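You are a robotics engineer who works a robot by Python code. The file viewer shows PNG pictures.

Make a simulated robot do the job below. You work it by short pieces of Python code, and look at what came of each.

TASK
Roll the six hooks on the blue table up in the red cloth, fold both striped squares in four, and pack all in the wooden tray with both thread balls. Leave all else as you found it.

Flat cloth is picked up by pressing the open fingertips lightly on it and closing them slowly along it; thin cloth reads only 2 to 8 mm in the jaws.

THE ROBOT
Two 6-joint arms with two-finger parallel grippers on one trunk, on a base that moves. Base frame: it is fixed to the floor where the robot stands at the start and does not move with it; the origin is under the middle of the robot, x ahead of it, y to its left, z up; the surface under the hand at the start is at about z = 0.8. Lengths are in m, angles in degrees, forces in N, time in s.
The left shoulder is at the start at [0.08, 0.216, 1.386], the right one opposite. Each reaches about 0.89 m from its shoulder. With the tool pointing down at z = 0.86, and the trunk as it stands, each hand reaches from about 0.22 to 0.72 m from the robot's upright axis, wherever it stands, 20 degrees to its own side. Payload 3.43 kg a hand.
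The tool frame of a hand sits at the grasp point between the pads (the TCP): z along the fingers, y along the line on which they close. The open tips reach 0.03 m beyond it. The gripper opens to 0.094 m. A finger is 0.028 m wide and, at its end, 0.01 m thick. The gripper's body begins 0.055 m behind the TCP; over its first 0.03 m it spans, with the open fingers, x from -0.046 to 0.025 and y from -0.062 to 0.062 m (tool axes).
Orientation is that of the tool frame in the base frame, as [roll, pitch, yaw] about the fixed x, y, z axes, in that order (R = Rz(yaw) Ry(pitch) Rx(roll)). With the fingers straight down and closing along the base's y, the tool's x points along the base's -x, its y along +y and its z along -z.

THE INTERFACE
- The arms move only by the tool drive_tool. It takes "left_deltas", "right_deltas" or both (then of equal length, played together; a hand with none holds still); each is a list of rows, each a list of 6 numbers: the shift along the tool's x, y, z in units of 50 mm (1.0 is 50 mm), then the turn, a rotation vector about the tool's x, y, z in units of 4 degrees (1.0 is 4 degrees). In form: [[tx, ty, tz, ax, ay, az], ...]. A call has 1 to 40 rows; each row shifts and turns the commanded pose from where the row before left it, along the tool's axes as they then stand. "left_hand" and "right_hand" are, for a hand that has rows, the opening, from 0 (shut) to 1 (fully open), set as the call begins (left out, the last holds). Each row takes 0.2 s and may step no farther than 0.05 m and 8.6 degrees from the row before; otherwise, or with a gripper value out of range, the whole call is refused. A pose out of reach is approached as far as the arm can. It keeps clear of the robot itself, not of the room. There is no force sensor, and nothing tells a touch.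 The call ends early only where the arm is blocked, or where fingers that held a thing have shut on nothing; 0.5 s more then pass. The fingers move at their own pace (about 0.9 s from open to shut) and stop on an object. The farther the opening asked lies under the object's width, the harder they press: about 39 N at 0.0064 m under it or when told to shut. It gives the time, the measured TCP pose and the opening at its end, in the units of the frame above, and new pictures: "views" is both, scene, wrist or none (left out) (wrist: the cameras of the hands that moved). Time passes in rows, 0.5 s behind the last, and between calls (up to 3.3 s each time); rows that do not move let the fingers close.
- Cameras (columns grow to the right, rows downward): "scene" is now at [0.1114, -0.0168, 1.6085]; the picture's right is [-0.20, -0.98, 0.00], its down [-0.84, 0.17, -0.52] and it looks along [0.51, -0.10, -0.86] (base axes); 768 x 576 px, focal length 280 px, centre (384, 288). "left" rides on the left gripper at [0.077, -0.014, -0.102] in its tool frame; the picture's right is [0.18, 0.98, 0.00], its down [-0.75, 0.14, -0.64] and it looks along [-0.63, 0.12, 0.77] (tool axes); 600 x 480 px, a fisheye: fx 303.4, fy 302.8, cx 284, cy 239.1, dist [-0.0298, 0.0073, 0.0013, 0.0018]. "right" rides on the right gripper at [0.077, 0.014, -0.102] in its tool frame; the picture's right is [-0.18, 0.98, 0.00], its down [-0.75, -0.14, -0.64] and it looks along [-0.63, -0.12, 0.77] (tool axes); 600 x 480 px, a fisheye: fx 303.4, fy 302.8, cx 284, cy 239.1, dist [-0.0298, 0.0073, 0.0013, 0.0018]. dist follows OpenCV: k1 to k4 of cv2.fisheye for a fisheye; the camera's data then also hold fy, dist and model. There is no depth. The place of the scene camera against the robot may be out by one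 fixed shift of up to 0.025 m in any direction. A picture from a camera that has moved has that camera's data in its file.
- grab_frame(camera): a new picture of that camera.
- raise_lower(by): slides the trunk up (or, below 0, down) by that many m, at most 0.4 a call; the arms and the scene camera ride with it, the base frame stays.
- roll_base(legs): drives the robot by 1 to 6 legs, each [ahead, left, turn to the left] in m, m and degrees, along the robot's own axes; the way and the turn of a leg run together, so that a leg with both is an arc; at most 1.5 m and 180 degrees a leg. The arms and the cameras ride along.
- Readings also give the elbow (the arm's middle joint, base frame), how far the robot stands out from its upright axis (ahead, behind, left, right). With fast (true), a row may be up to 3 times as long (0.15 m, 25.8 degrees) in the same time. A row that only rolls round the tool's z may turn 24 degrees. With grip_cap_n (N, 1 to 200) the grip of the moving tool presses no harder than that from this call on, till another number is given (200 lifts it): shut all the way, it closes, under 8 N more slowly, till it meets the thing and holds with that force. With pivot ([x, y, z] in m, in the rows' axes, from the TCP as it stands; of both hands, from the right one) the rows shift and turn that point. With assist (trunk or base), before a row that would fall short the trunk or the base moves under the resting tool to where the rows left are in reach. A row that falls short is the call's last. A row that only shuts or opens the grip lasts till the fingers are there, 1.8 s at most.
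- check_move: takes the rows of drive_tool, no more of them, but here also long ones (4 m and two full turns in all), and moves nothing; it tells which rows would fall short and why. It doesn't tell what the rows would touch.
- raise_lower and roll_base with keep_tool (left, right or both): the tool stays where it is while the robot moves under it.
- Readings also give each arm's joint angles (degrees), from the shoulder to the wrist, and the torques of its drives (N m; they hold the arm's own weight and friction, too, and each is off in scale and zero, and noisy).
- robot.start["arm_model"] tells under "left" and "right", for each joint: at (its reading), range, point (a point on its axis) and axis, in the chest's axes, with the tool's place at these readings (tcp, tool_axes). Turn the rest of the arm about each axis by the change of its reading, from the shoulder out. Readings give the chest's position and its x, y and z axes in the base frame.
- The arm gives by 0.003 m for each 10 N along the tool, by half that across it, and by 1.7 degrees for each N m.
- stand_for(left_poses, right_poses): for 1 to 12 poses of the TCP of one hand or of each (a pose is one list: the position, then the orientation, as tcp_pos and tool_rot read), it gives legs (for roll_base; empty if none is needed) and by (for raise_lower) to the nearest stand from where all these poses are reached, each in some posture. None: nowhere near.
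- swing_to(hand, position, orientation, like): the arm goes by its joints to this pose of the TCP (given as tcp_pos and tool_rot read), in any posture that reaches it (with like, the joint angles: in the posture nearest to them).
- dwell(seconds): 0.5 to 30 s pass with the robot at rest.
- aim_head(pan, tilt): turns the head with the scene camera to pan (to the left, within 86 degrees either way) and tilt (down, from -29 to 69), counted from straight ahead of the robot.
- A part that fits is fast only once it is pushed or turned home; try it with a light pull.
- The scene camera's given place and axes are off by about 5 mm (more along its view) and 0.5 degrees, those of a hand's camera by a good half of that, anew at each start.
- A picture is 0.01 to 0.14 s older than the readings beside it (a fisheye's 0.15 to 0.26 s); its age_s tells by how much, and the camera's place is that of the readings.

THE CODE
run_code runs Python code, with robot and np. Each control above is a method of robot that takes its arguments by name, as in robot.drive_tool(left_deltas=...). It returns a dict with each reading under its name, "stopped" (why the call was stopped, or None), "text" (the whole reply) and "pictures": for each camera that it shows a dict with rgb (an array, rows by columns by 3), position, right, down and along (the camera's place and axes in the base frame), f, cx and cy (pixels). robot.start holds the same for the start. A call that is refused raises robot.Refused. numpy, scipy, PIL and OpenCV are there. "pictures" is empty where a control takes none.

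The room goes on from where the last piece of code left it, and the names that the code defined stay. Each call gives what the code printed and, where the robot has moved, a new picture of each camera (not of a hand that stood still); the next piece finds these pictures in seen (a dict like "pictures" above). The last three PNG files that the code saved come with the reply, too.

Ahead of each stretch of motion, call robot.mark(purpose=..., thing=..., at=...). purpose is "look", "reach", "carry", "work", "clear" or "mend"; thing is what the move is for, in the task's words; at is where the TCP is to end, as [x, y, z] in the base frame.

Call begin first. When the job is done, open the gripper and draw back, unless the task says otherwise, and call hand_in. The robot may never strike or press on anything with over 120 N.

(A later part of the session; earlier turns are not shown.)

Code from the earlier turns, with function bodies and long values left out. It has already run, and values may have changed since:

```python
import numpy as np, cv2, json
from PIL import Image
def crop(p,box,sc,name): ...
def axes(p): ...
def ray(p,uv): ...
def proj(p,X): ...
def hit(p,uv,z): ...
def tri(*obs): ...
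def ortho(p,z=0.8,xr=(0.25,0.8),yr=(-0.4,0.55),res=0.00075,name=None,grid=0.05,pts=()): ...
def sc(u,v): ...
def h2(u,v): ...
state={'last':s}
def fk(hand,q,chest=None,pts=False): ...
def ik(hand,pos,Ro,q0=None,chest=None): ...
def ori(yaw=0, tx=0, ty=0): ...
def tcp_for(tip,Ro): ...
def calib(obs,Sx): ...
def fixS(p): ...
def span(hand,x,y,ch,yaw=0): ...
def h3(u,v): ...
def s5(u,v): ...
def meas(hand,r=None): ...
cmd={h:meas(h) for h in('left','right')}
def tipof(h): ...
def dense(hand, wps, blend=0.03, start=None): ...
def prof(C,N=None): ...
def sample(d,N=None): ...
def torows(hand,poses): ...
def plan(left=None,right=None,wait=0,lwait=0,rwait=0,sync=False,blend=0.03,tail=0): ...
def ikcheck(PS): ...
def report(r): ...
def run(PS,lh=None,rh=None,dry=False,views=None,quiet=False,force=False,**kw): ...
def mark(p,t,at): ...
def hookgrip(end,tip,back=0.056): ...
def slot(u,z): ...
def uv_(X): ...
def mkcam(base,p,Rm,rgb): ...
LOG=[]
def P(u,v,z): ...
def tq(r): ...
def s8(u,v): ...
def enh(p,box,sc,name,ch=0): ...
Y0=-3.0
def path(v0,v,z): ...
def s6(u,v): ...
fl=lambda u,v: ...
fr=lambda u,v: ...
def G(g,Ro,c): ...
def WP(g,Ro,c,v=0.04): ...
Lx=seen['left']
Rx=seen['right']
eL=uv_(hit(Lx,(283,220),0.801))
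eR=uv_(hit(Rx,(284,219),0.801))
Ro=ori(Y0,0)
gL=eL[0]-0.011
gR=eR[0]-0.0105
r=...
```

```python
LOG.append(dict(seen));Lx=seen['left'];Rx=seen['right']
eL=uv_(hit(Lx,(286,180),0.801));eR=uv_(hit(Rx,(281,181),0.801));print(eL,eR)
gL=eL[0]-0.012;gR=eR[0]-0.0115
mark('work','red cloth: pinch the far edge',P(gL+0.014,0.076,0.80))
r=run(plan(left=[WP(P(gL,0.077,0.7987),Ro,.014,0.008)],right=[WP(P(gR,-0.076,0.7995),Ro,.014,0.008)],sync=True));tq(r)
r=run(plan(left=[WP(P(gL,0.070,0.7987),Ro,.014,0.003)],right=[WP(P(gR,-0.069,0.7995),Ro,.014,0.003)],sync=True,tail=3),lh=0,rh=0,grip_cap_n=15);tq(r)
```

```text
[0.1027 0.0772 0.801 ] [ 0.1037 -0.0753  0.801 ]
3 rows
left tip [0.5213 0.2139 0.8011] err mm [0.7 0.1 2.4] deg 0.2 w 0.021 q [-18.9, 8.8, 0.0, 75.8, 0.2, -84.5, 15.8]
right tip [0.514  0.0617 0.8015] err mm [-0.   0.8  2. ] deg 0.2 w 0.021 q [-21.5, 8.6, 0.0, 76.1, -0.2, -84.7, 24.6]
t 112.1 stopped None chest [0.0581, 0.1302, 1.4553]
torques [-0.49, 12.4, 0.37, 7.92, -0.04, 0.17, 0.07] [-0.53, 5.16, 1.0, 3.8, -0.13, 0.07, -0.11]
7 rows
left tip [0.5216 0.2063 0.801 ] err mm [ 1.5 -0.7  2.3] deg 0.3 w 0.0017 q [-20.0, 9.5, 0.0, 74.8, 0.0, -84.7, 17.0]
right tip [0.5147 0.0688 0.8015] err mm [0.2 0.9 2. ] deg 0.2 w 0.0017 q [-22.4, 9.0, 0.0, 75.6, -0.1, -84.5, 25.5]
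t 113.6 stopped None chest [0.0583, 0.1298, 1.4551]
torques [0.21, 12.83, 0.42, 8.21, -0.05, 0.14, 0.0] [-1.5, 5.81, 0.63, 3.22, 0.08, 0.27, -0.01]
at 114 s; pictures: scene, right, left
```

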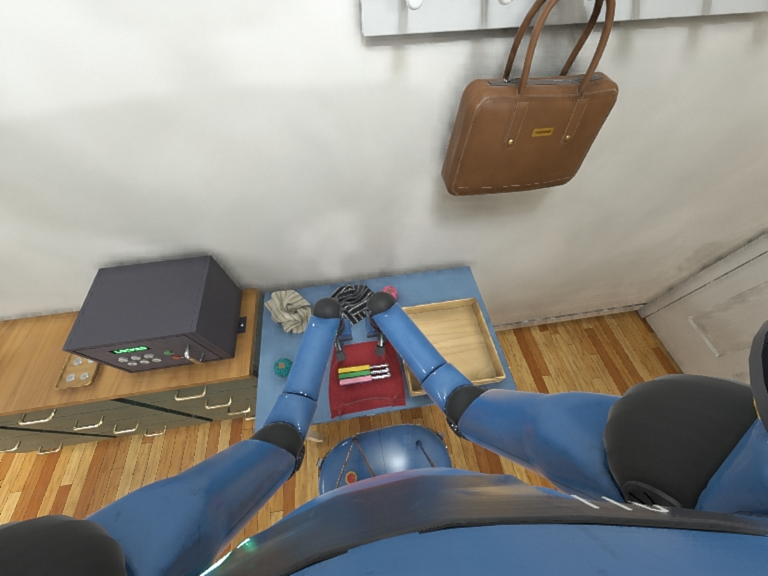

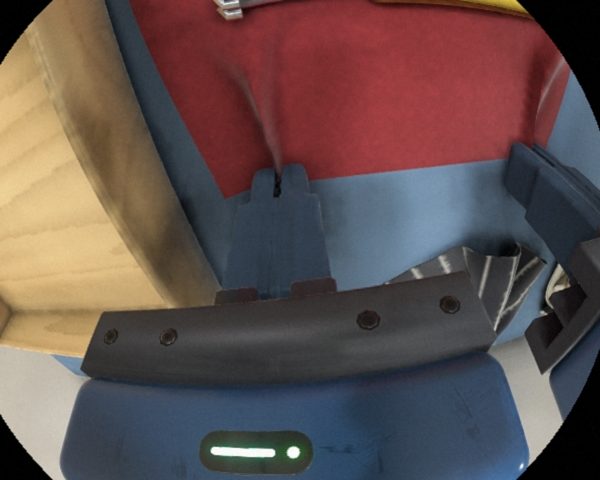

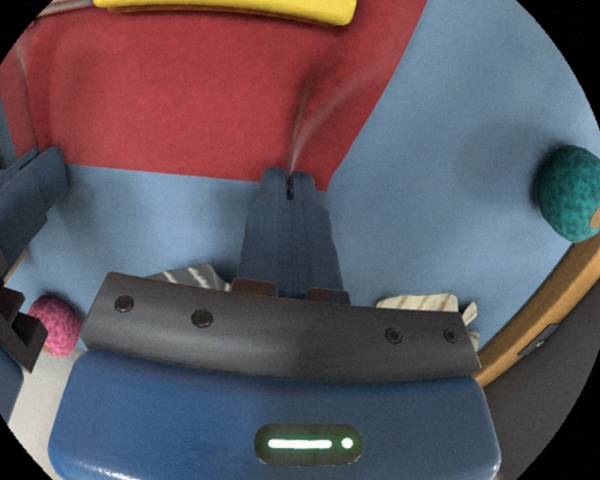

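```python
def WC(g,Ro,c,v=0.04,hh=0.009): return (np.array(g,float)-c*Ro[:,0]+hh*Ro[:,2],Ro,v)   # crest of the pinched fold at g
arc=[(0.081,0.826,-8),(0.062,0.848,-20),(0.040,0.859,-33),(0.018,0.861,-45),(0.003,0.855,-53),(-0.006,0.844,-57)]
PS=plan(left=[WC(P(u,0.070,z),ori(Y0,t),.014,0.012) for u,z,t in arc],right=[WC(P(u,-0.069,z),ori(Y0,t),.014,0.012) for u,z,t in arc],sync=True)
run(PS,dry=True)
mark('work','red cloth: roll the far edge over the hooks',P(-0.006,0.07,0.83))
r=run(PS)
```

```text
12 rows every row is in reach
12 rows
left tip [0.4256 0.212  0.8515] err mm [0.8 0.2 0.7] deg 0.5 w 0.0017 q [-55.8, -26.8, 0.0, 98.5, -61.8, -51.4, 85.3]
right tip [0.419  0.0734 0.8525] err mm [1.6 0.2 1.9] deg 0.6 w 0.0017 q [-62.2, -24.0, 0.0, 97.3, -60.5, -57.9, 92.2]
t 116.5 stopped None chest [0.0592, 0.1298, 1.4551]
at 117 s; pictures: scene, right, left
```

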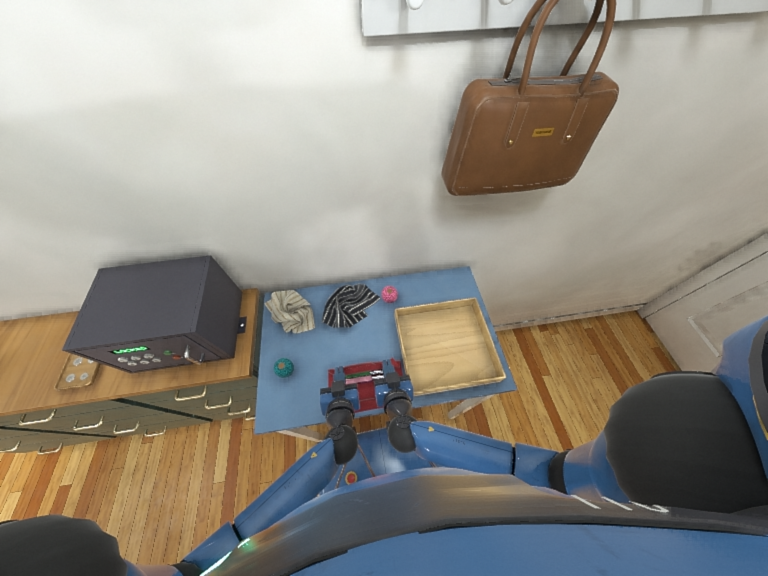

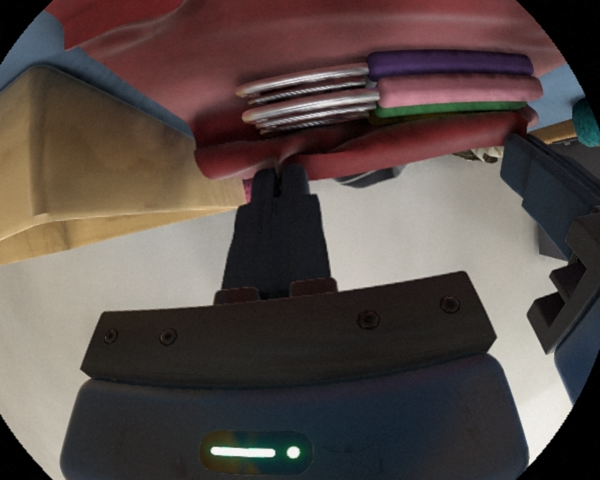

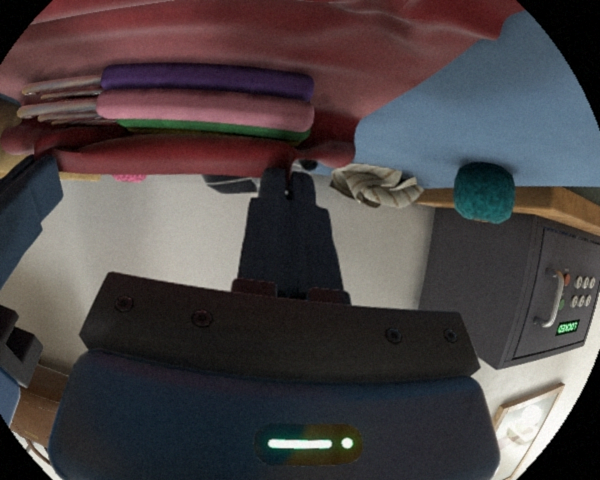

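```python
LOG.append(dict(seen));Lx=seen['left'];Rx=seen['right'];Sx=fixS(seen['scene'])
def up(p,box,sc,name,g=0.6):
    a=(p['rgb'][box[1]:box[3],box[0]:box[2]]/255.)**g*255
    Image.fromarray(a.astype(np.uint8)[::-1,::-1]).resize((int(a.shape[1]*sc),int(a.shape[0]*sc)),Image.LANCZOS).save(name)
up(Lx,(0,40,380,230),3.8,'a.png');up(Rx,(180,30,560,220),3.8,'b.png');crop(Sx,(310,345,420,425),10,'c.png')
```

```text
at 117 s; pictures: a.png, b.png, c.png
```

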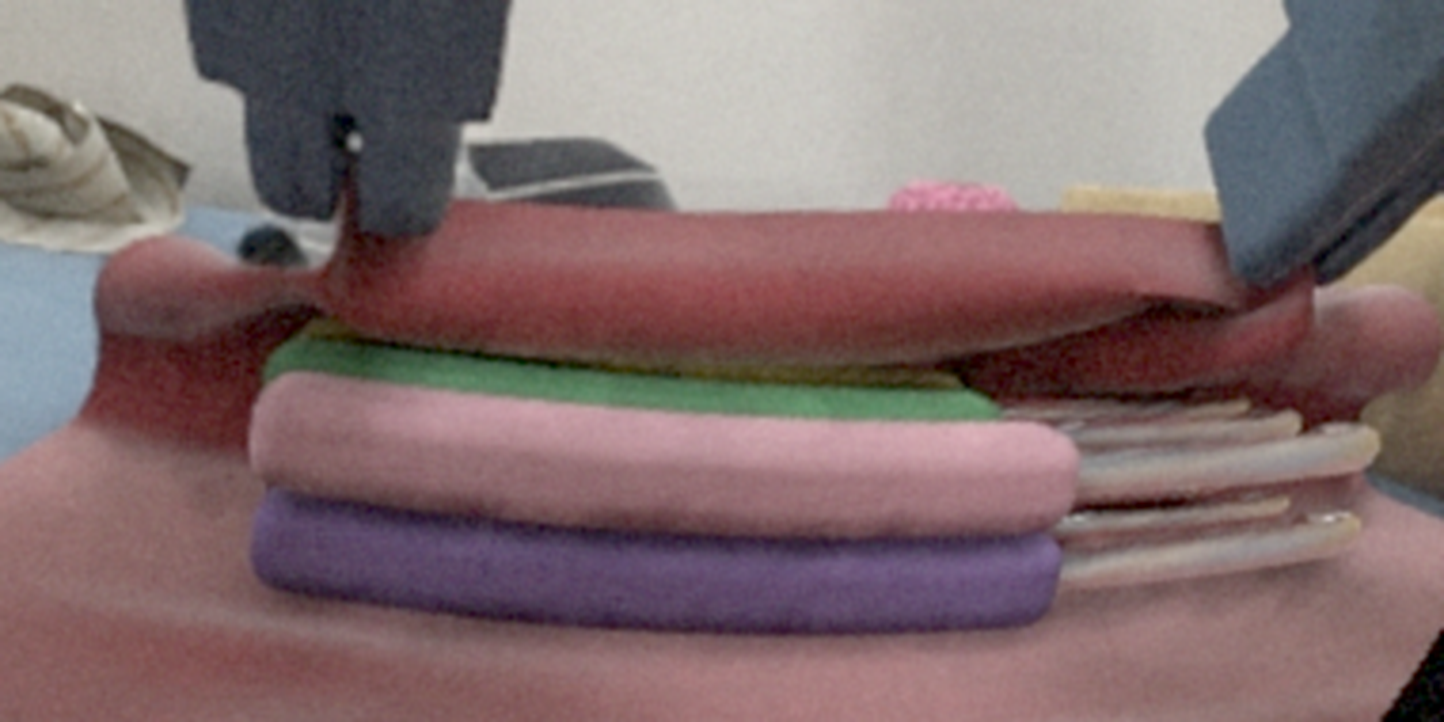

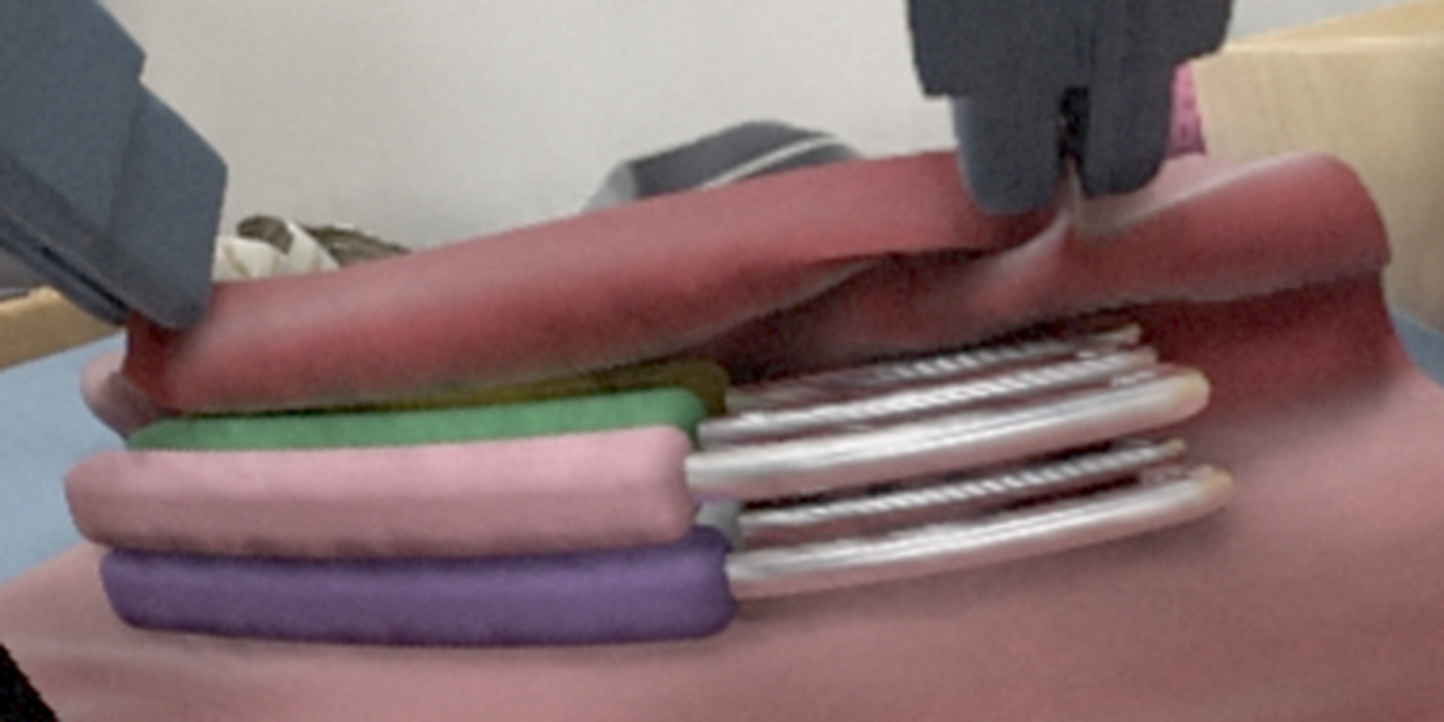

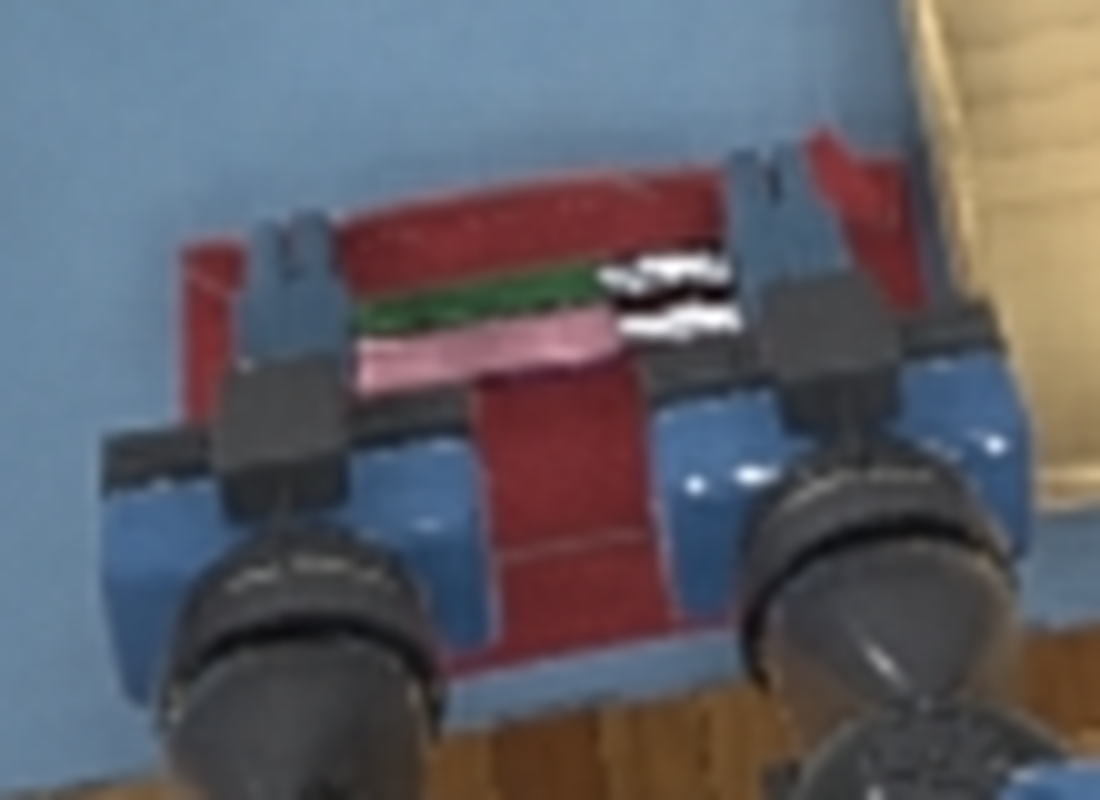

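```python
s10=lambda u,v:(310+u/10-.45,345+v/10-.45)
for n,uv,z in[('bulge',(550,180),0.815),('bulge',(400,208),0.815),('light line',(550,203),0.84),('apex',(500,275),0.835),('pink near',(480,378),0.822),('pink/green',(480,325),0.827),('corner R',(820,128),0.84),('far R',(900,160),0.81),('far L',(185,245),0.81)]:
    print(n,uv_(hit(Sx,s10(*uv),z)))
fa=lambda u,v:(380-u/3.8-.5,230-v/3.8-.5);fb=lambda u,v:(560-u/3.8-.5,220-v/3.8-.5)
for n,a,b in[('pink neck',(1077,465),(688,468)),('purple neck',(1060,565),(728,572)),('pink tip',(1378,437),(1208,388)),('crease',(1142,292),(880,258))]:
    X,e=tri((Lx,fa(*a)),(Rx,fb(*b)));print(n,uv_(X),np.round(e,4))
```

```text
bulge [ 0.0283 -0.0038  0.815 ]
bulge [0.0267 0.043  0.815 ]
light line [ 0.014  -0.0037  0.84  ]
apex [-0.0037  0.0137  0.835 ]
pink near [-0.0295  0.0234  0.822 ]
pink/green [-0.0154  0.0215  0.827 ]
corner R [ 0.0244 -0.0877  0.84  ]
far R [ 0.0196 -0.113   0.81  ]
far L [0.0267 0.1101 0.81  ]
pink neck [-0.0229 -0.0202  0.8232] [0.0002 0.0002]
purple neck [-0.0229 -0.0213  0.8101] [0.0004 0.0004]
pink tip [-0.0177 -0.0785  0.8212] [0.0012 0.0012]
crease [ 0.0053 -0.0436  0.8397] [0.0009 0.0009]
at 117 s; pictures: none, as the robot has not moved
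```

```python
mark('work','red cloth: lay the far flap on the hooks',P(-0.035,0.07,0.84))
Ro=ori(Y0,-57)
run(plan(left=[WC(P(-0.013,0.070,0.842),Ro,.014,0.005)],right=[WC(P(-0.013,-0.069,0.841),Ro,.014,0.005)],sync=True),quiet=True)
r=run(plan(left=[WC(P(-0.023,0.070,0.842),Ro,.014,0.003),WC(P(-0.045,0.070,0.85),ori(Y0,-45),.014,0.012)],right=[WC(P(-0.023,-0.069,0.841),Ro,.014,0.003),WC(P(-0.045,-0.069,0.85),ori(Y0,-45),.014,0.012)],sync=True,wait=1,blend=0.003),lh=0.012,rh=0.012)
```

```text
8 rows
left tip [0.3897 0.2145 0.8546] err mm [2.7 0.6 1.1] deg 0.3 w 0.0118 q [-57.0, -29.9, 0.0, 108.0, -43.9, -58.2, 71.2]
right tip [0.3964 0.0746 0.8576] err mm [17.1 -0.5  4.4] deg 0.8 w 0.0118 q [-59.9, -25.4, 0.0, 106.5, -42.8, -62.9, 76.7]
t 120.0 stopped None chest [0.0592, 0.1299, 1.4551]
at 120 s; pictures: scene, right, left
```

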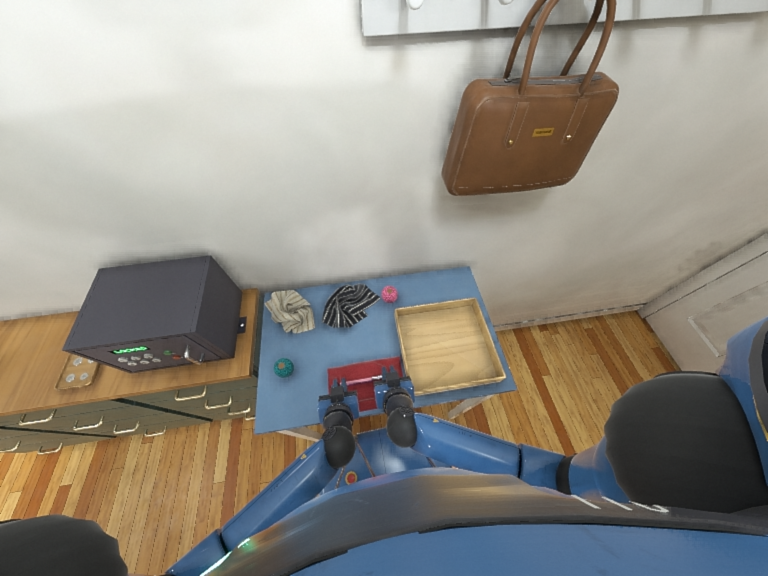

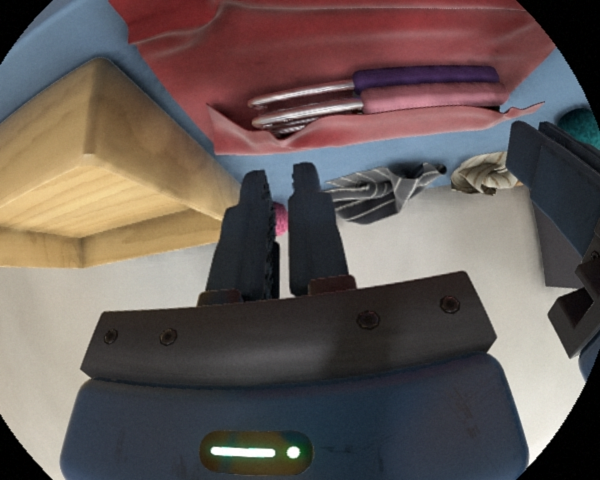

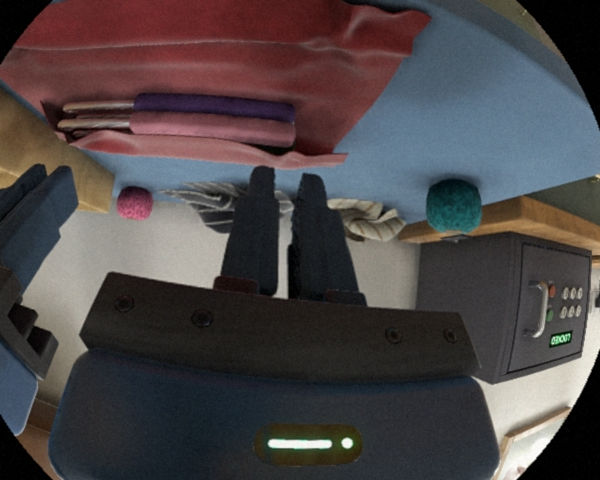

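```python
print(r['text'])
LOG.append(dict(seen));Lx=seen['left'];Rx=seen['right'];Sx=fixS(seen['scene'])
up(Lx,(20,0,440,200),3.4,'a.png',0.7);up(Rx,(150,0,570,200),3.4,'b.png',0.7);crop(Sx,(310,345,420,425),10,'c.png')
```

```text
t: 120.0
left_tcp_pos: [0.3685, 0.2147, 0.8758]
left_tool_rot: [177.4, 44.9, 175.9]
left_grip_width: 0.0118
left_joint angles: [-57.0, -29.9, 0.0, 108.0, -43.9, -58.2, 71.2]
left_joint torques: [-0.27, -0.34, 0.3, 10.3, -0.64, 0.22, 0.08]
left_elbow: [0.058, 0.47, 1.123]
right_tcp_pos: [0.3755, 0.0747, 0.8791]
right_tool_rot: [177.4, 44.2, 176.1]
right_grip_width: 0.0118
right_joint angles: [-59.9, -25.4, 0.0, 106.5, -42.8, -62.9, 76.7]
right_joint torques: [-0.73, -1.78, 0.5, 4.67, -0.64, 0.07, -0.05]
right_elbow: [0.078, -0.191, 1.112]
left joints allow a turn about the tool's z of: [240.0, -100.0]
right joints allow a turn about the tool's z of: [90.0, -250.0]
trunk travel left (down, up): [-0.788, 0.052]
robot x, y, heading: [0.0584, 0.1315, -0.1]
stands out: [0.35, 0.39, 0.42, 0.4]
chest position: [0.0592, 0.1299, 1.4551]
chest axes: [[1.0, 0.0, 0.0], [0.0, 1.0, 0.0001], [0.0, -0.0001, 1.0]]
head pan, tilt: [-11.7, 58.9]
at 120 s; pictures: a.png, b.png, c.png
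```

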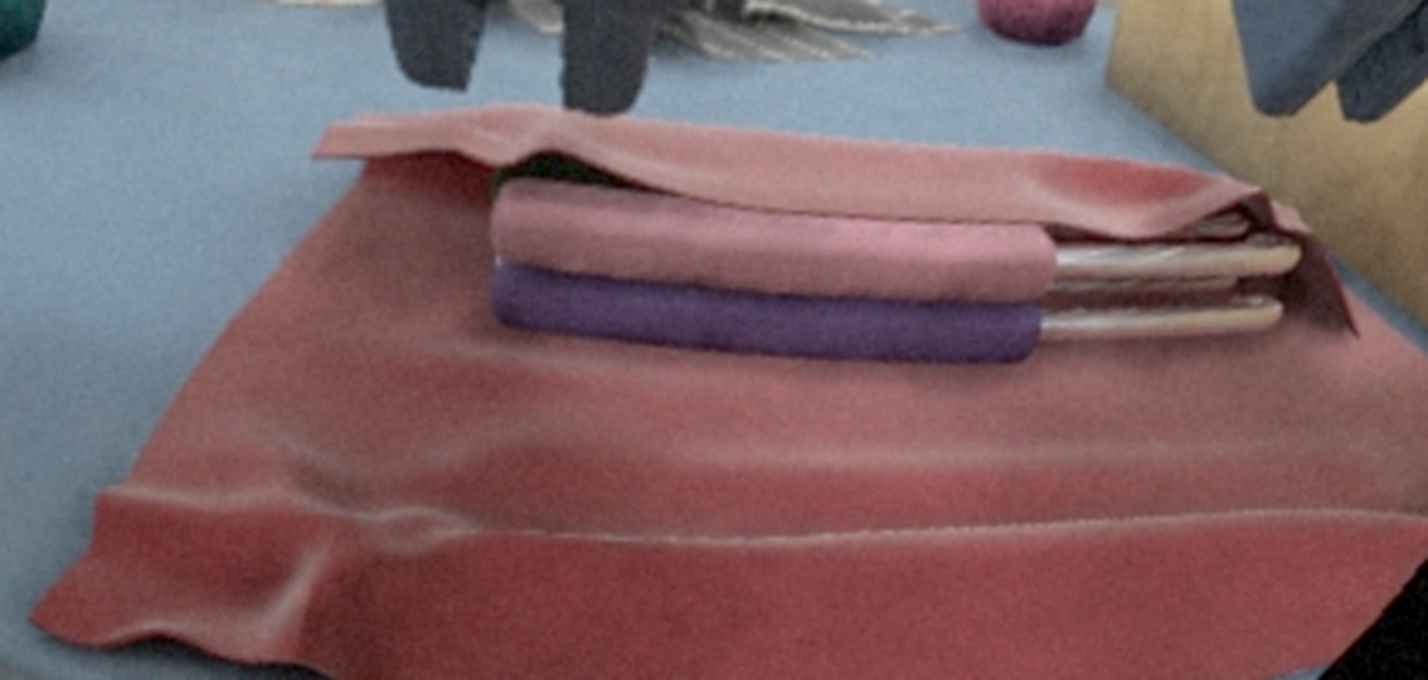

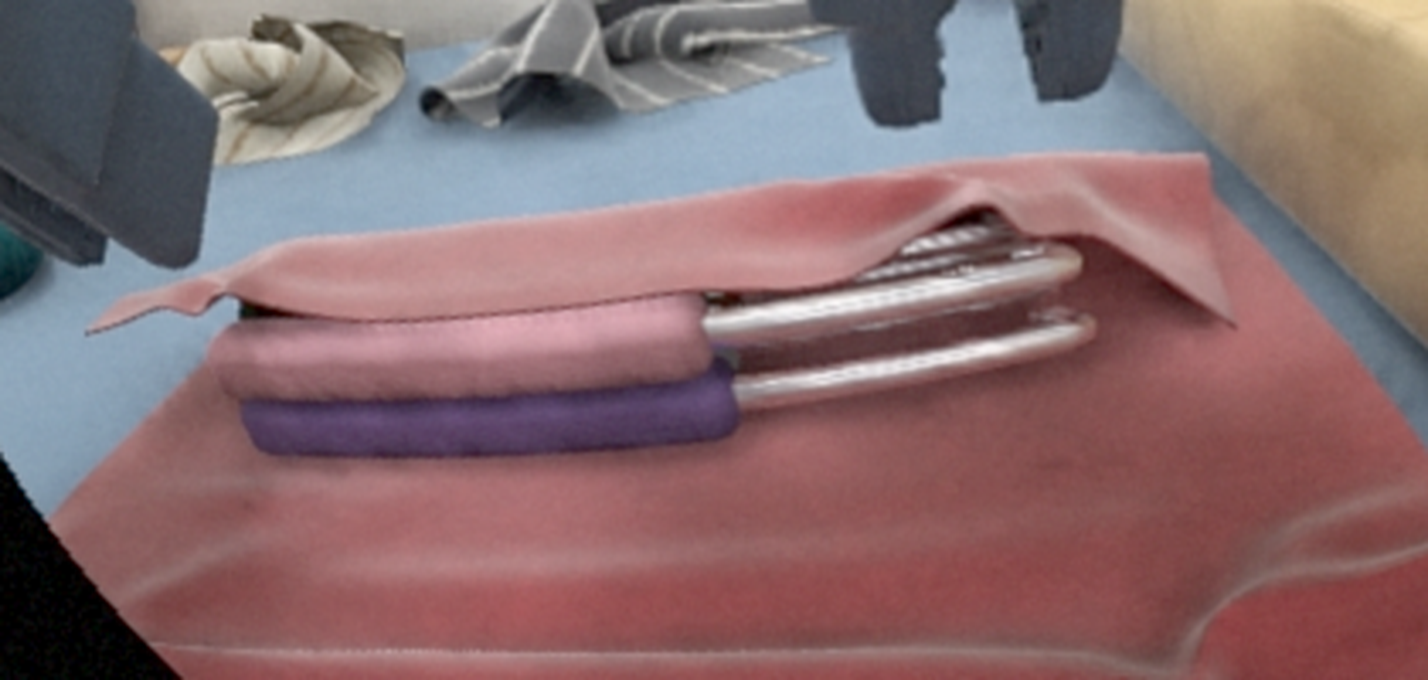

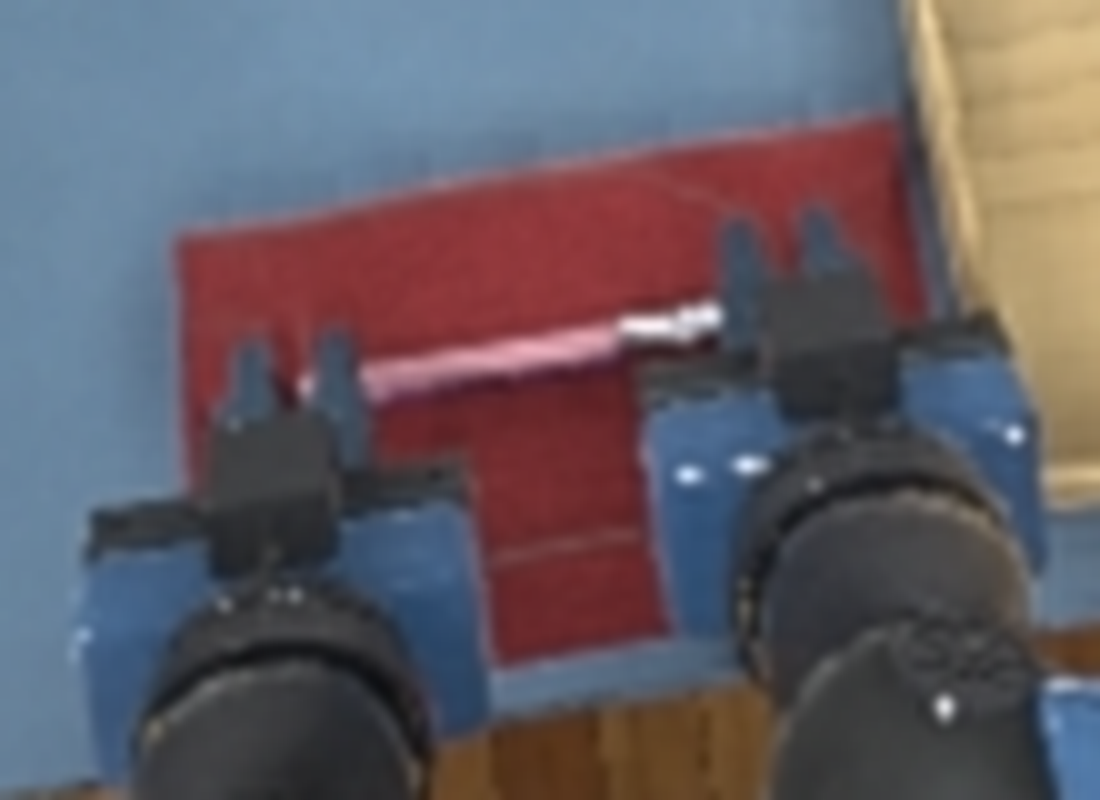

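```python
Ro=ori(Y0,0)
mark('reach','near edge of the red cloth',P(-0.106,0.076,0.82))
r=run(plan(left=[(P(-0.04,0.073,0.858),ori(Y0,-20)),(P(-0.106,0.076,0.845),Ro),(P(-0.106,0.076,0.825),Ro,0.015)],right=[(P(-0.04,-0.071,0.858),ori(Y0,-20)),(P(-0.106,-0.072,0.845),Ro),(P(-0.106,-0.072,0.825),Ro,0.015)],sync=True),lh=0.022,rh=0.022)
```

```text
9 rows
left tip [0.3126 0.2244 0.8264] err mm [2.4 0.3 1.4] deg 0.2 w 0.0218 q [-35.0, -22.5, 0.0, 111.1, -0.1, -88.7, 31.8]
right tip [0.3179 0.0756 0.8301] err mm [15.9 -0.6  5.1] deg 0.5 w 0.0218 q [-41.7, -17.8, 0.0, 108.4, 0.3, -91.1, 44.6]
t 122.1 stopped None chest [0.0589, 0.1302, 1.4551]
at 122 s; pictures: scene, right, left
```

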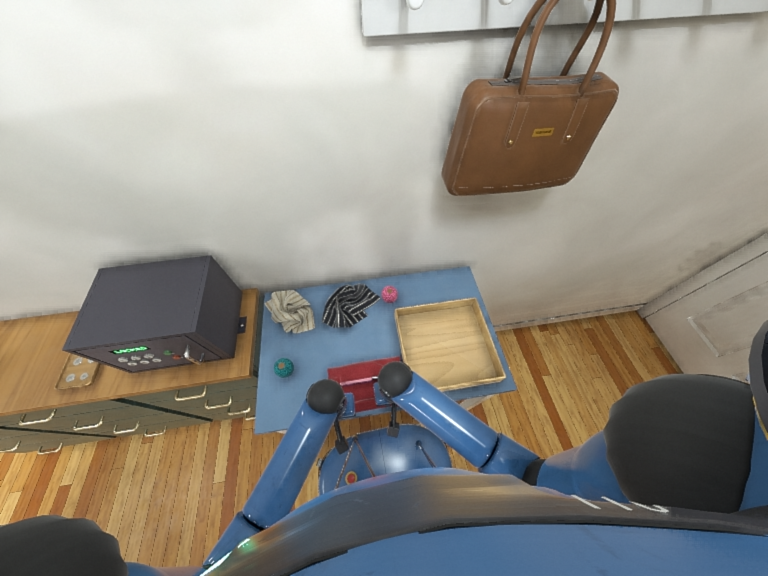

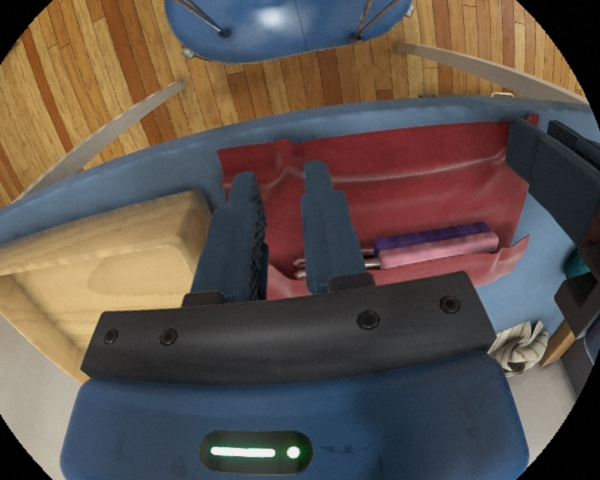

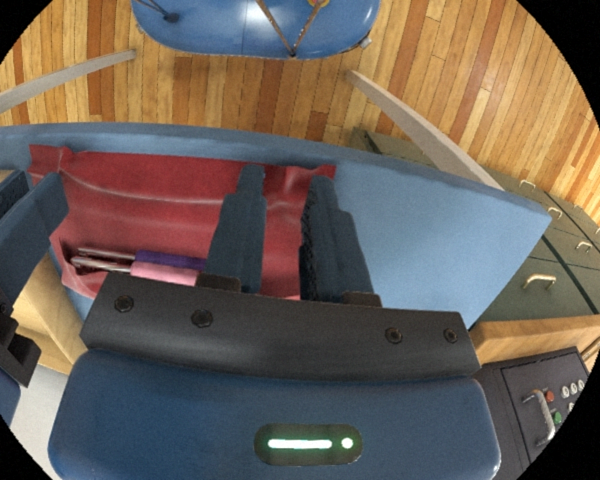

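```python
def resync(h,off=None):
    p,Rm=meas(h);off={'left':[.0006,.0004,.0006],'right':[0,.0004,-.0005]}[h] if off is None else off
    cmd[h]=(p-np.array(off),Rm)
resync('left');resync('right')
LOG.append(dict(seen));Lx=seen['left'];Rx=seen['right'];Sx=fixS(seen['scene'])
print('L',[uv_(hit(Lx,uv,0.802)) for uv in[(335,166),(300,167),(272,165),(230,160),(150,153),(80,151)]])
print('R',[uv_(hit(Rx,uv,0.802)) for uv in[(219,150),(260,144),(282,139),(305,141),(350,135),(450,123),(500,121)]])
X,e=tri((Lx,(135,256)),(Rx,(375,246)));print('purple neck',uv_(X),e)
X,e=tri((Lx,(131,268)),(Rx,(379,261)));print('pink neck',uv_(X),e)
print('far bulge',[uv_(hit(Sx,uv,0.815)) for uv in[(328,369),(365,362),(399,357)]])
crop(Lx,(20,130,360,300),4,'a.png');crop(Rx,(200,100,560,300),3.8,'b.png')
```

```text
L [array([-0.111 ,  0.1052,  0.802 ]), array([-0.1064,  0.0856,  0.802 ]), array([-0.1047,  0.0696,  0.802 ]), array([-0.1041,  0.0455,  0.802 ]), array([-0.1031, -0.0037,  0.802 ]), array([-0.1013, -0.0565,  0.802 ])]
R [array([-0.1088, -0.1068,  0.802 ]), array([-0.1074, -0.0826,  0.802 ]), array([-0.108 , -0.0699,  0.802 ]), array([-0.1046, -0.0574,  0.802 ]), array([-0.1046, -0.0315,  0.802 ]), array([-0.1073,  0.0322,  0.802 ]), array([-0.1082,  0.0723,  0.802 ])]
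purple neck [-0.0243 -0.0199  0.8102] [0.001046985012785015, 0.0010469850127851567]
pink neck [-0.0213 -0.0197  0.821 ] [0.00014414734702269328, 0.00014414734702254984]
far bulge [array([0.0253, 0.1097, 0.815 ]), array([ 0.0298, -0.0052,  0.815 ]), array([ 0.0294, -0.1126,  0.815 ])]
at 122 s; pictures: a.png, b.png
```

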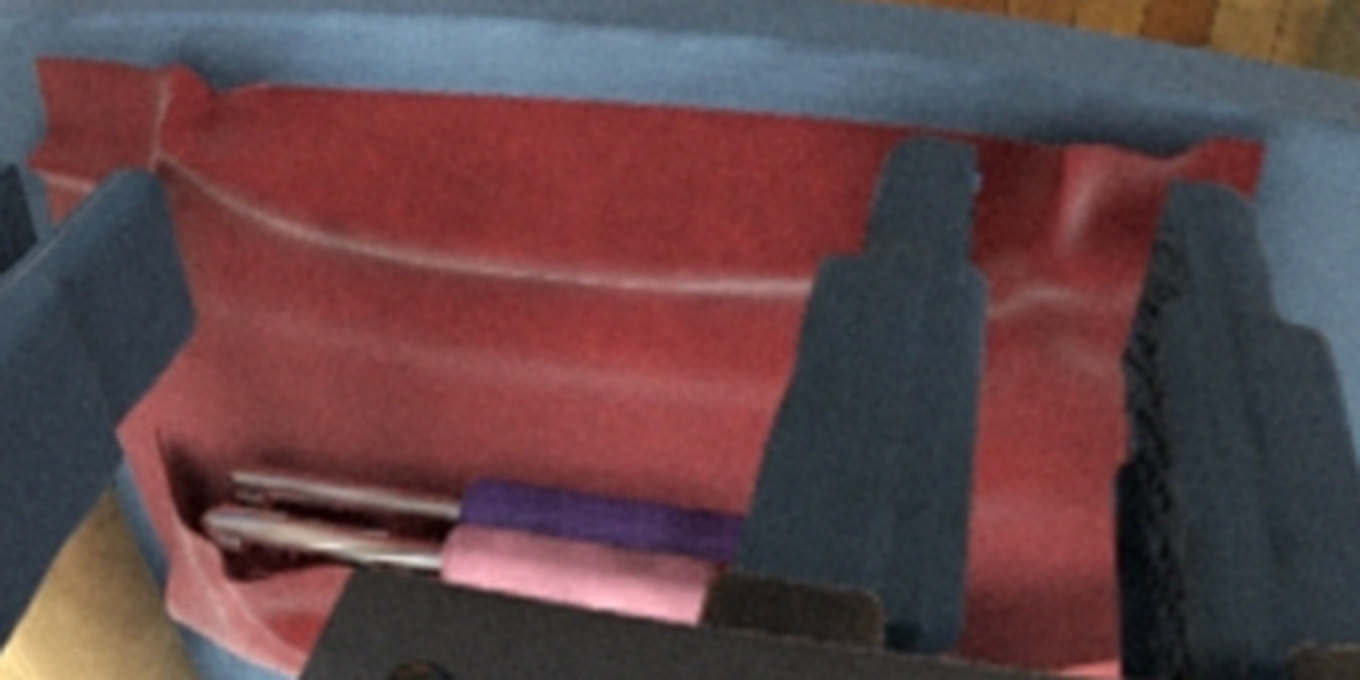

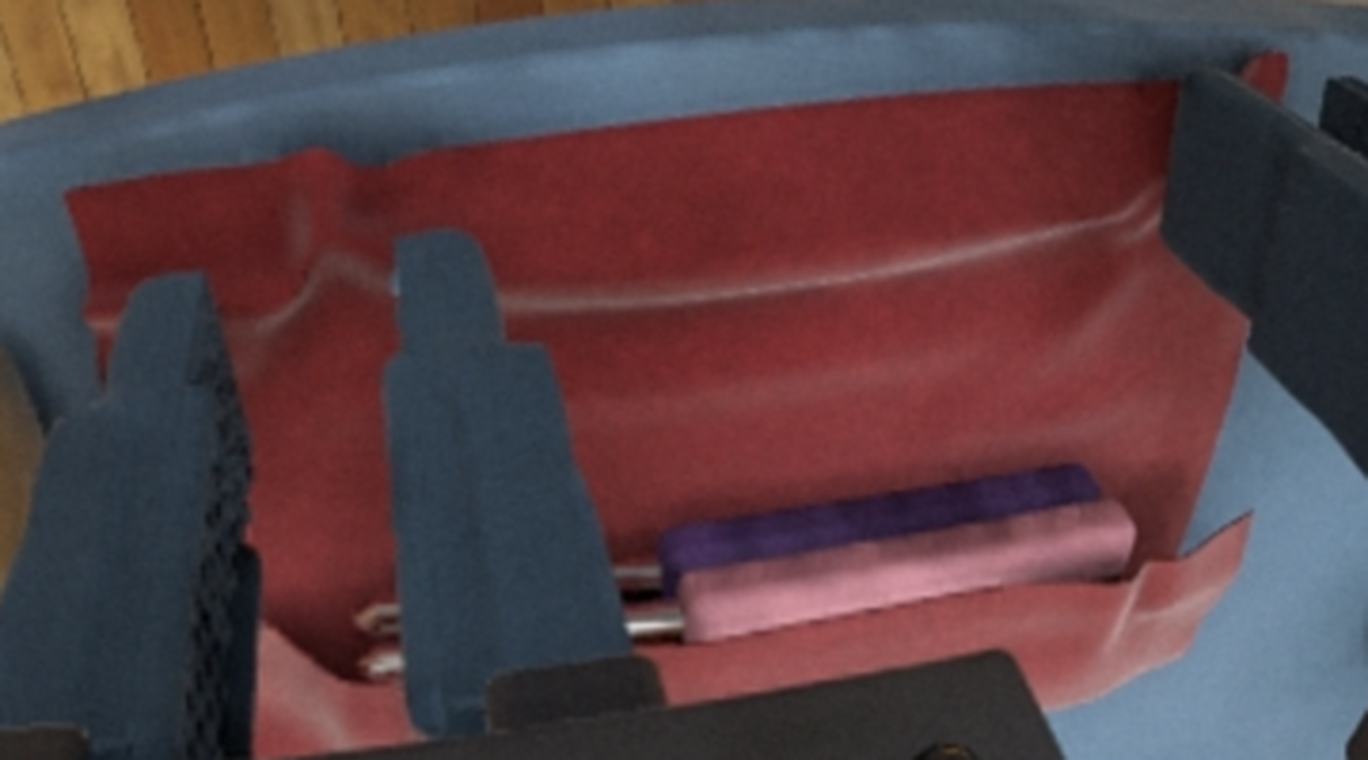

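```python
Ro=ori(Y0,0)
mark('work','red cloth: pinch the near edge',P(-0.108,0.076,0.80))
r=run(plan(left=[(P(-0.1085,0.077,0.812),Ro,0.012),(P(-0.1085,0.077,0.7987),Ro,0.008)],right=[(P(-0.1085,-0.070,0.814),Ro,0.012),(P(-0.1085,-0.070,0.7995),Ro,0.008)],sync=True,blend=0.004));tq(r)
r=run(plan(left=[(P(-0.1085,0.072,0.7987),Ro,0.0025)],right=[(P(-0.1085,-0.066,0.7995),Ro,0.0025)],sync=True,tail=3),lh=0,rh=0,grip_cap_n=15);tq(r)
for tl_ in([8,16,20,26,36,48],[8,14,18,22,30,40]):
    arc=list(zip([-0.090,-0.072,-0.048,-0.025,-0.006,0.008],[0.826,0.850,0.862,0.863,0.857,0.846],tl_))
    PS=plan(left=[WC(P(u,0.072,z),ori(Y0,t),-.014,0.012) for u,z,t in arc],right=[WC(P(u,-0.066,z),ori(Y0,t),-.014,0.012) for u,z,t in arc],sync=True)
    run(PS,dry=True)
```

```text
5 rows
left tip [0.309  0.2253 0.8011] err mm [1.3 0.3 2.4] deg 0.2 w 0.0218 q [-35.1, -22.4, 0.0, 106.4, 0.1, -83.9, 32.3]
right tip [0.3009 0.0786 0.8013] err mm [0.9 0.4 1.8] deg 0.3 w 0.0216 q [-45.6, -18.9, 0.0, 103.9, -0.3, -85.1, 48.6]
t 123.5 stopped None chest [0.0583, 0.1299, 1.4553]
torques [-0.63, 0.22, 0.43, 8.54, 0.09, 0.11, 0.04] [-2.11, -1.39, 1.16, 3.34, 0.31, 0.07, 0.06]
7 rows
left tip [0.3087 0.2203 0.801 ] err mm [1.2 0.3 2.3] deg 0.4 w 0.0017 q [-36.3, -22.0, 0.0, 106.1, 0.1, -84.0, 33.7]
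right tip [0.3011 0.0825 0.8013] err mm [0.8 0.2 1.8] deg 0.4 w 0.0017 q [-46.1, -18.5, 0.0, 103.7, -0.1, -85.1, 49.4]
t 126.0 stopped None chest [0.0584, 0.1301, 1.4551]
torques [-0.04, 1.58, 0.38, 7.65, 0.23, 0.13, -0.04] [-1.73, -1.02, 1.2, 3.03, 0.32, 0.29, -0.02]
IK short left 8 [0.3837 0.2166 0.8875] 5.1 [ -21.   -0.    0.   93.   10. -115.   21.]
IK short left 9 [0.3975 0.216  0.8856] 14.8 [ -20.    4.    0.   86.   11. -115.   20.]
IK short left 10 [0.4114 0.2154 0.8813] 22.6 [ -18.   10.    0.   74.   13. -115.   18.]
IK short left 11 [0.424  0.2149 0.8743] 22.2 [ -17.   21.    0.   53.   14. -115.   15.]
IK short left 12 [0.4301 0.2147 0.8704] 15.2 [ -16.   26.    0.   42.   14. -115.   14.]
IK short right 9 [0.3904 0.0782 0.8856] 9.8 [ -25.    5.    0.   84.   14. -115.   31.]
IK short right 10 [0.4042 0.0776 0.8812] 17.0 [ -23.   11.    0.   73.   15. -115.   29.]
IK short right 11 [0.4168 0.0771 0.8743] 16.8 [ -21.   20.    0.   54.   17. -115.   26.]
IK short right 12 [0.4227 0.0769 0.8704] 10.9 [ -20.   25.    0.   44.   17. -115.   24.]
13 rows left hand would fall short: row 9, 10, 11, 12, 13 (row 9: joint 5 at its end (1 is at the shoulder); short by 0.006 m and 2.0 degrees; the last pose is in reach with the trunk moved by 0.05 m; with assist the robot looks for a place from which the rows are in reach)
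right hand would fall short: row 10, 11, 12, 13 (row 10: joint 5 at its end (1 is at the shoulder); short by 0.011 m and 4.0 degrees; the last pose is in reach with the trunk moved by 0.05 m; with assist the robot looks for a place from which the rows are in reach)
IK short left 9 [0.394  0.2161 0.8857] 3.0 [ -21.    1.    0.   91.   10. -115.   20.]
IK short left 10 [0.4072 0.2155 0.8819] 10.2 [ -19.    5.    0.   83.   11. -115.   19.]
IK short left 11 [0.4203 0.215  0.875 ] 15.7 [ -18.   12.    0.   71.   12. -115.   17.]
IK short left 12 [0.4266 0.2147 0.8711] 15.5 [ -17.   16.    0.   62.   13. -115.   16.]
IK short right 10 [0.4    0.0777 0.8818] 5.5 [ -24.    7.    0.   82.   13. -115.   30.]
IK short right 11 [0.413  0.0772 0.875 ] 10.5 [ -22.   13.    0.   70.   15. -115.   28.]
IK short right 12 [0.4193 0.0769 0.8711] 10.2 [ -22.   17.    0.   62.   15. -115.   27.]
13 rows left hand would fall short: row 11, 12, 13 (row 11: joint 5 at its end (1 is at the shoulder); short by 0.013 m and 5.0 degrees; the last pose is in reach with the trunk moved by 0.05 m; with assist the robot looks for a place from which the rows are in reach)
right hand would fall short: row 11, 12, 13 (row 11: joint 5 at its end (1 is at the shoulder); short by 0.006 m and 2.0 degrees; the last pose is in reach with the trunk moved by 0.05 m; with assist the robot looks for a place from which the rows are in reach)
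at 126 s; pictures: scene, right, left
```

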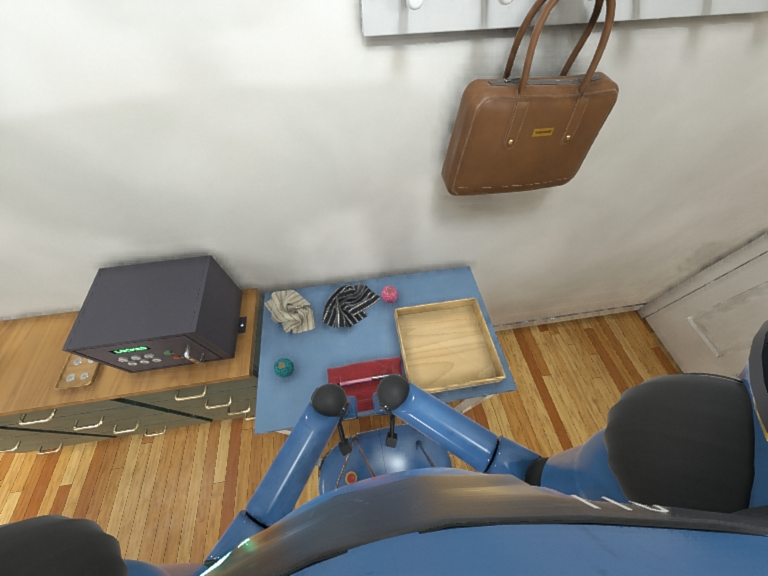

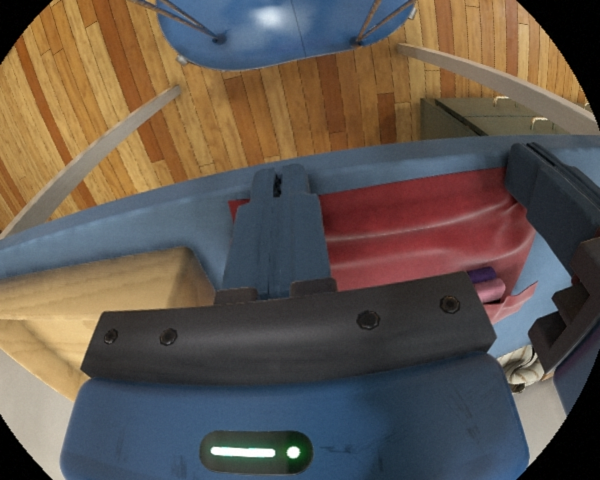

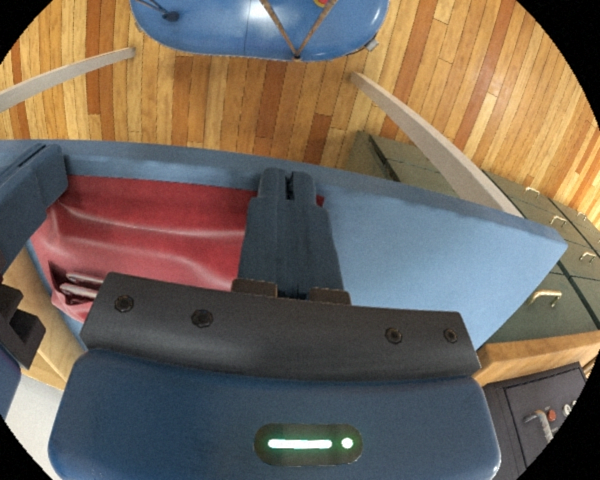

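```python
arc=list(zip([-0.090,-0.072,-0.048,-0.025,-0.006,0.006],[0.826,0.850,0.862,0.863,0.857,0.846],[8,18,28,37,44,49]))
for dz in(0.035,0.045):
    ch=np.array(state['last']['chest position'])+[0,0,dz]
    print(dz,[[ (round(e,1),round(q[3]),round(q[5])) for q,e in [ik(h,tcp_for(*WC(P(u,v,z),ori(Y0,t),-.014)[:2]),ori(Y0,t),chest=ch)]][0] for h,v in(('left',.072),('right',-.066)) for u,z,t in arc])
```

```text
0.035 [(np.float64(0.0), 99, -89), (np.float64(0.0), 96, -102), (np.float64(0.0), 86, -112), (np.float64(4.3), 72, -115), (np.float64(1.3), 55, -115), (np.float64(0.0), 34, -109), (np.float64(0.0), 96, -89), (np.float64(0.0), 94, -101), (np.float64(0.0), 85, -110), (np.float64(0.0), 71, -115), (np.float64(0.0), 54, -114), (np.float64(0.0), 32, -108)]
0.045 [(np.float64(0.0), 96, -87), (np.float64(0.0), 94, -101), (np.float64(0.0), 84, -110), (np.float64(0.0), 70, -114), (np.float64(0.0), 52, -113), (np.float64(0.0), 27, -105), (np.float64(0.0), 94, -87), (np.float64(0.0), 92, -100), (np.float64(0.0), 83, -109), (np.float64(0.0), 68, -113), (np.float64(0.0), 51, -111), (np.float64(0.0), 23, -102)]
at 126 s; pictures: none, as the robot has not moved
```

```python
arc=list(zip([-0.090,-0.072,-0.048,-0.025,-0.006,0.005],[0.826,0.850,0.862,0.863,0.857,0.847],[8,18,26,33,40,47]))
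mark('work','red cloth: roll the near flap over the hooks',P(0.005,0.072,0.84))
def arcplan(a): return plan(left=[WC(P(u,0.072,z),ori(Y0,t),-.014,0.012) for u,z,t in a],right=[WC(P(u,-0.066,z),ori(Y0,t),-.014,0.012) for u,z,t in a],sync=True)
run(arcplan(arc[:1]),quiet=True)
r=robot.raise_lower(by=0.045,keep_tool='both');state['last']=r;report(r)
r=run(arcplan(arc[1:]))
```

```text
left tip [0.312  0.2201 0.8195] err mm [1.3 0.3 0.5] deg 0.4 w 0.0017 q [-31.1, -16.3, 0.0, 96.6, 4.4, -87.2, 27.7]
right tip [0.3045 0.0826 0.8184] err mm [ 1.   0.5 -0.6] deg 0.1 w 0.0017 q [-40.3, -13.4, 0.0, 94.0, 5.2, -86.7, 42.7]
t 128.4 stopped None chest [0.0593, 0.1301, 1.5004]
11 rows
left tip [0.4051 0.2153 0.8516] err mm [0.4 0.6 0.6] deg 0.4 w 0.0017 q [-16.4, 25.9, 0.0, 36.7, 12.9, -107.9, 12.4]
right tip [0.3976 0.0775 0.8508] err mm [ 0.2  0.3 -0.2] deg 0.3 w 0.0017 q [-20.6, 27.3, 0.0, 34.1, 15.8, -105.9, 21.8]
t 131.2 stopped None chest [0.058, 0.1301, 1.5004]
at 131 s; pictures: scene, right, left
```

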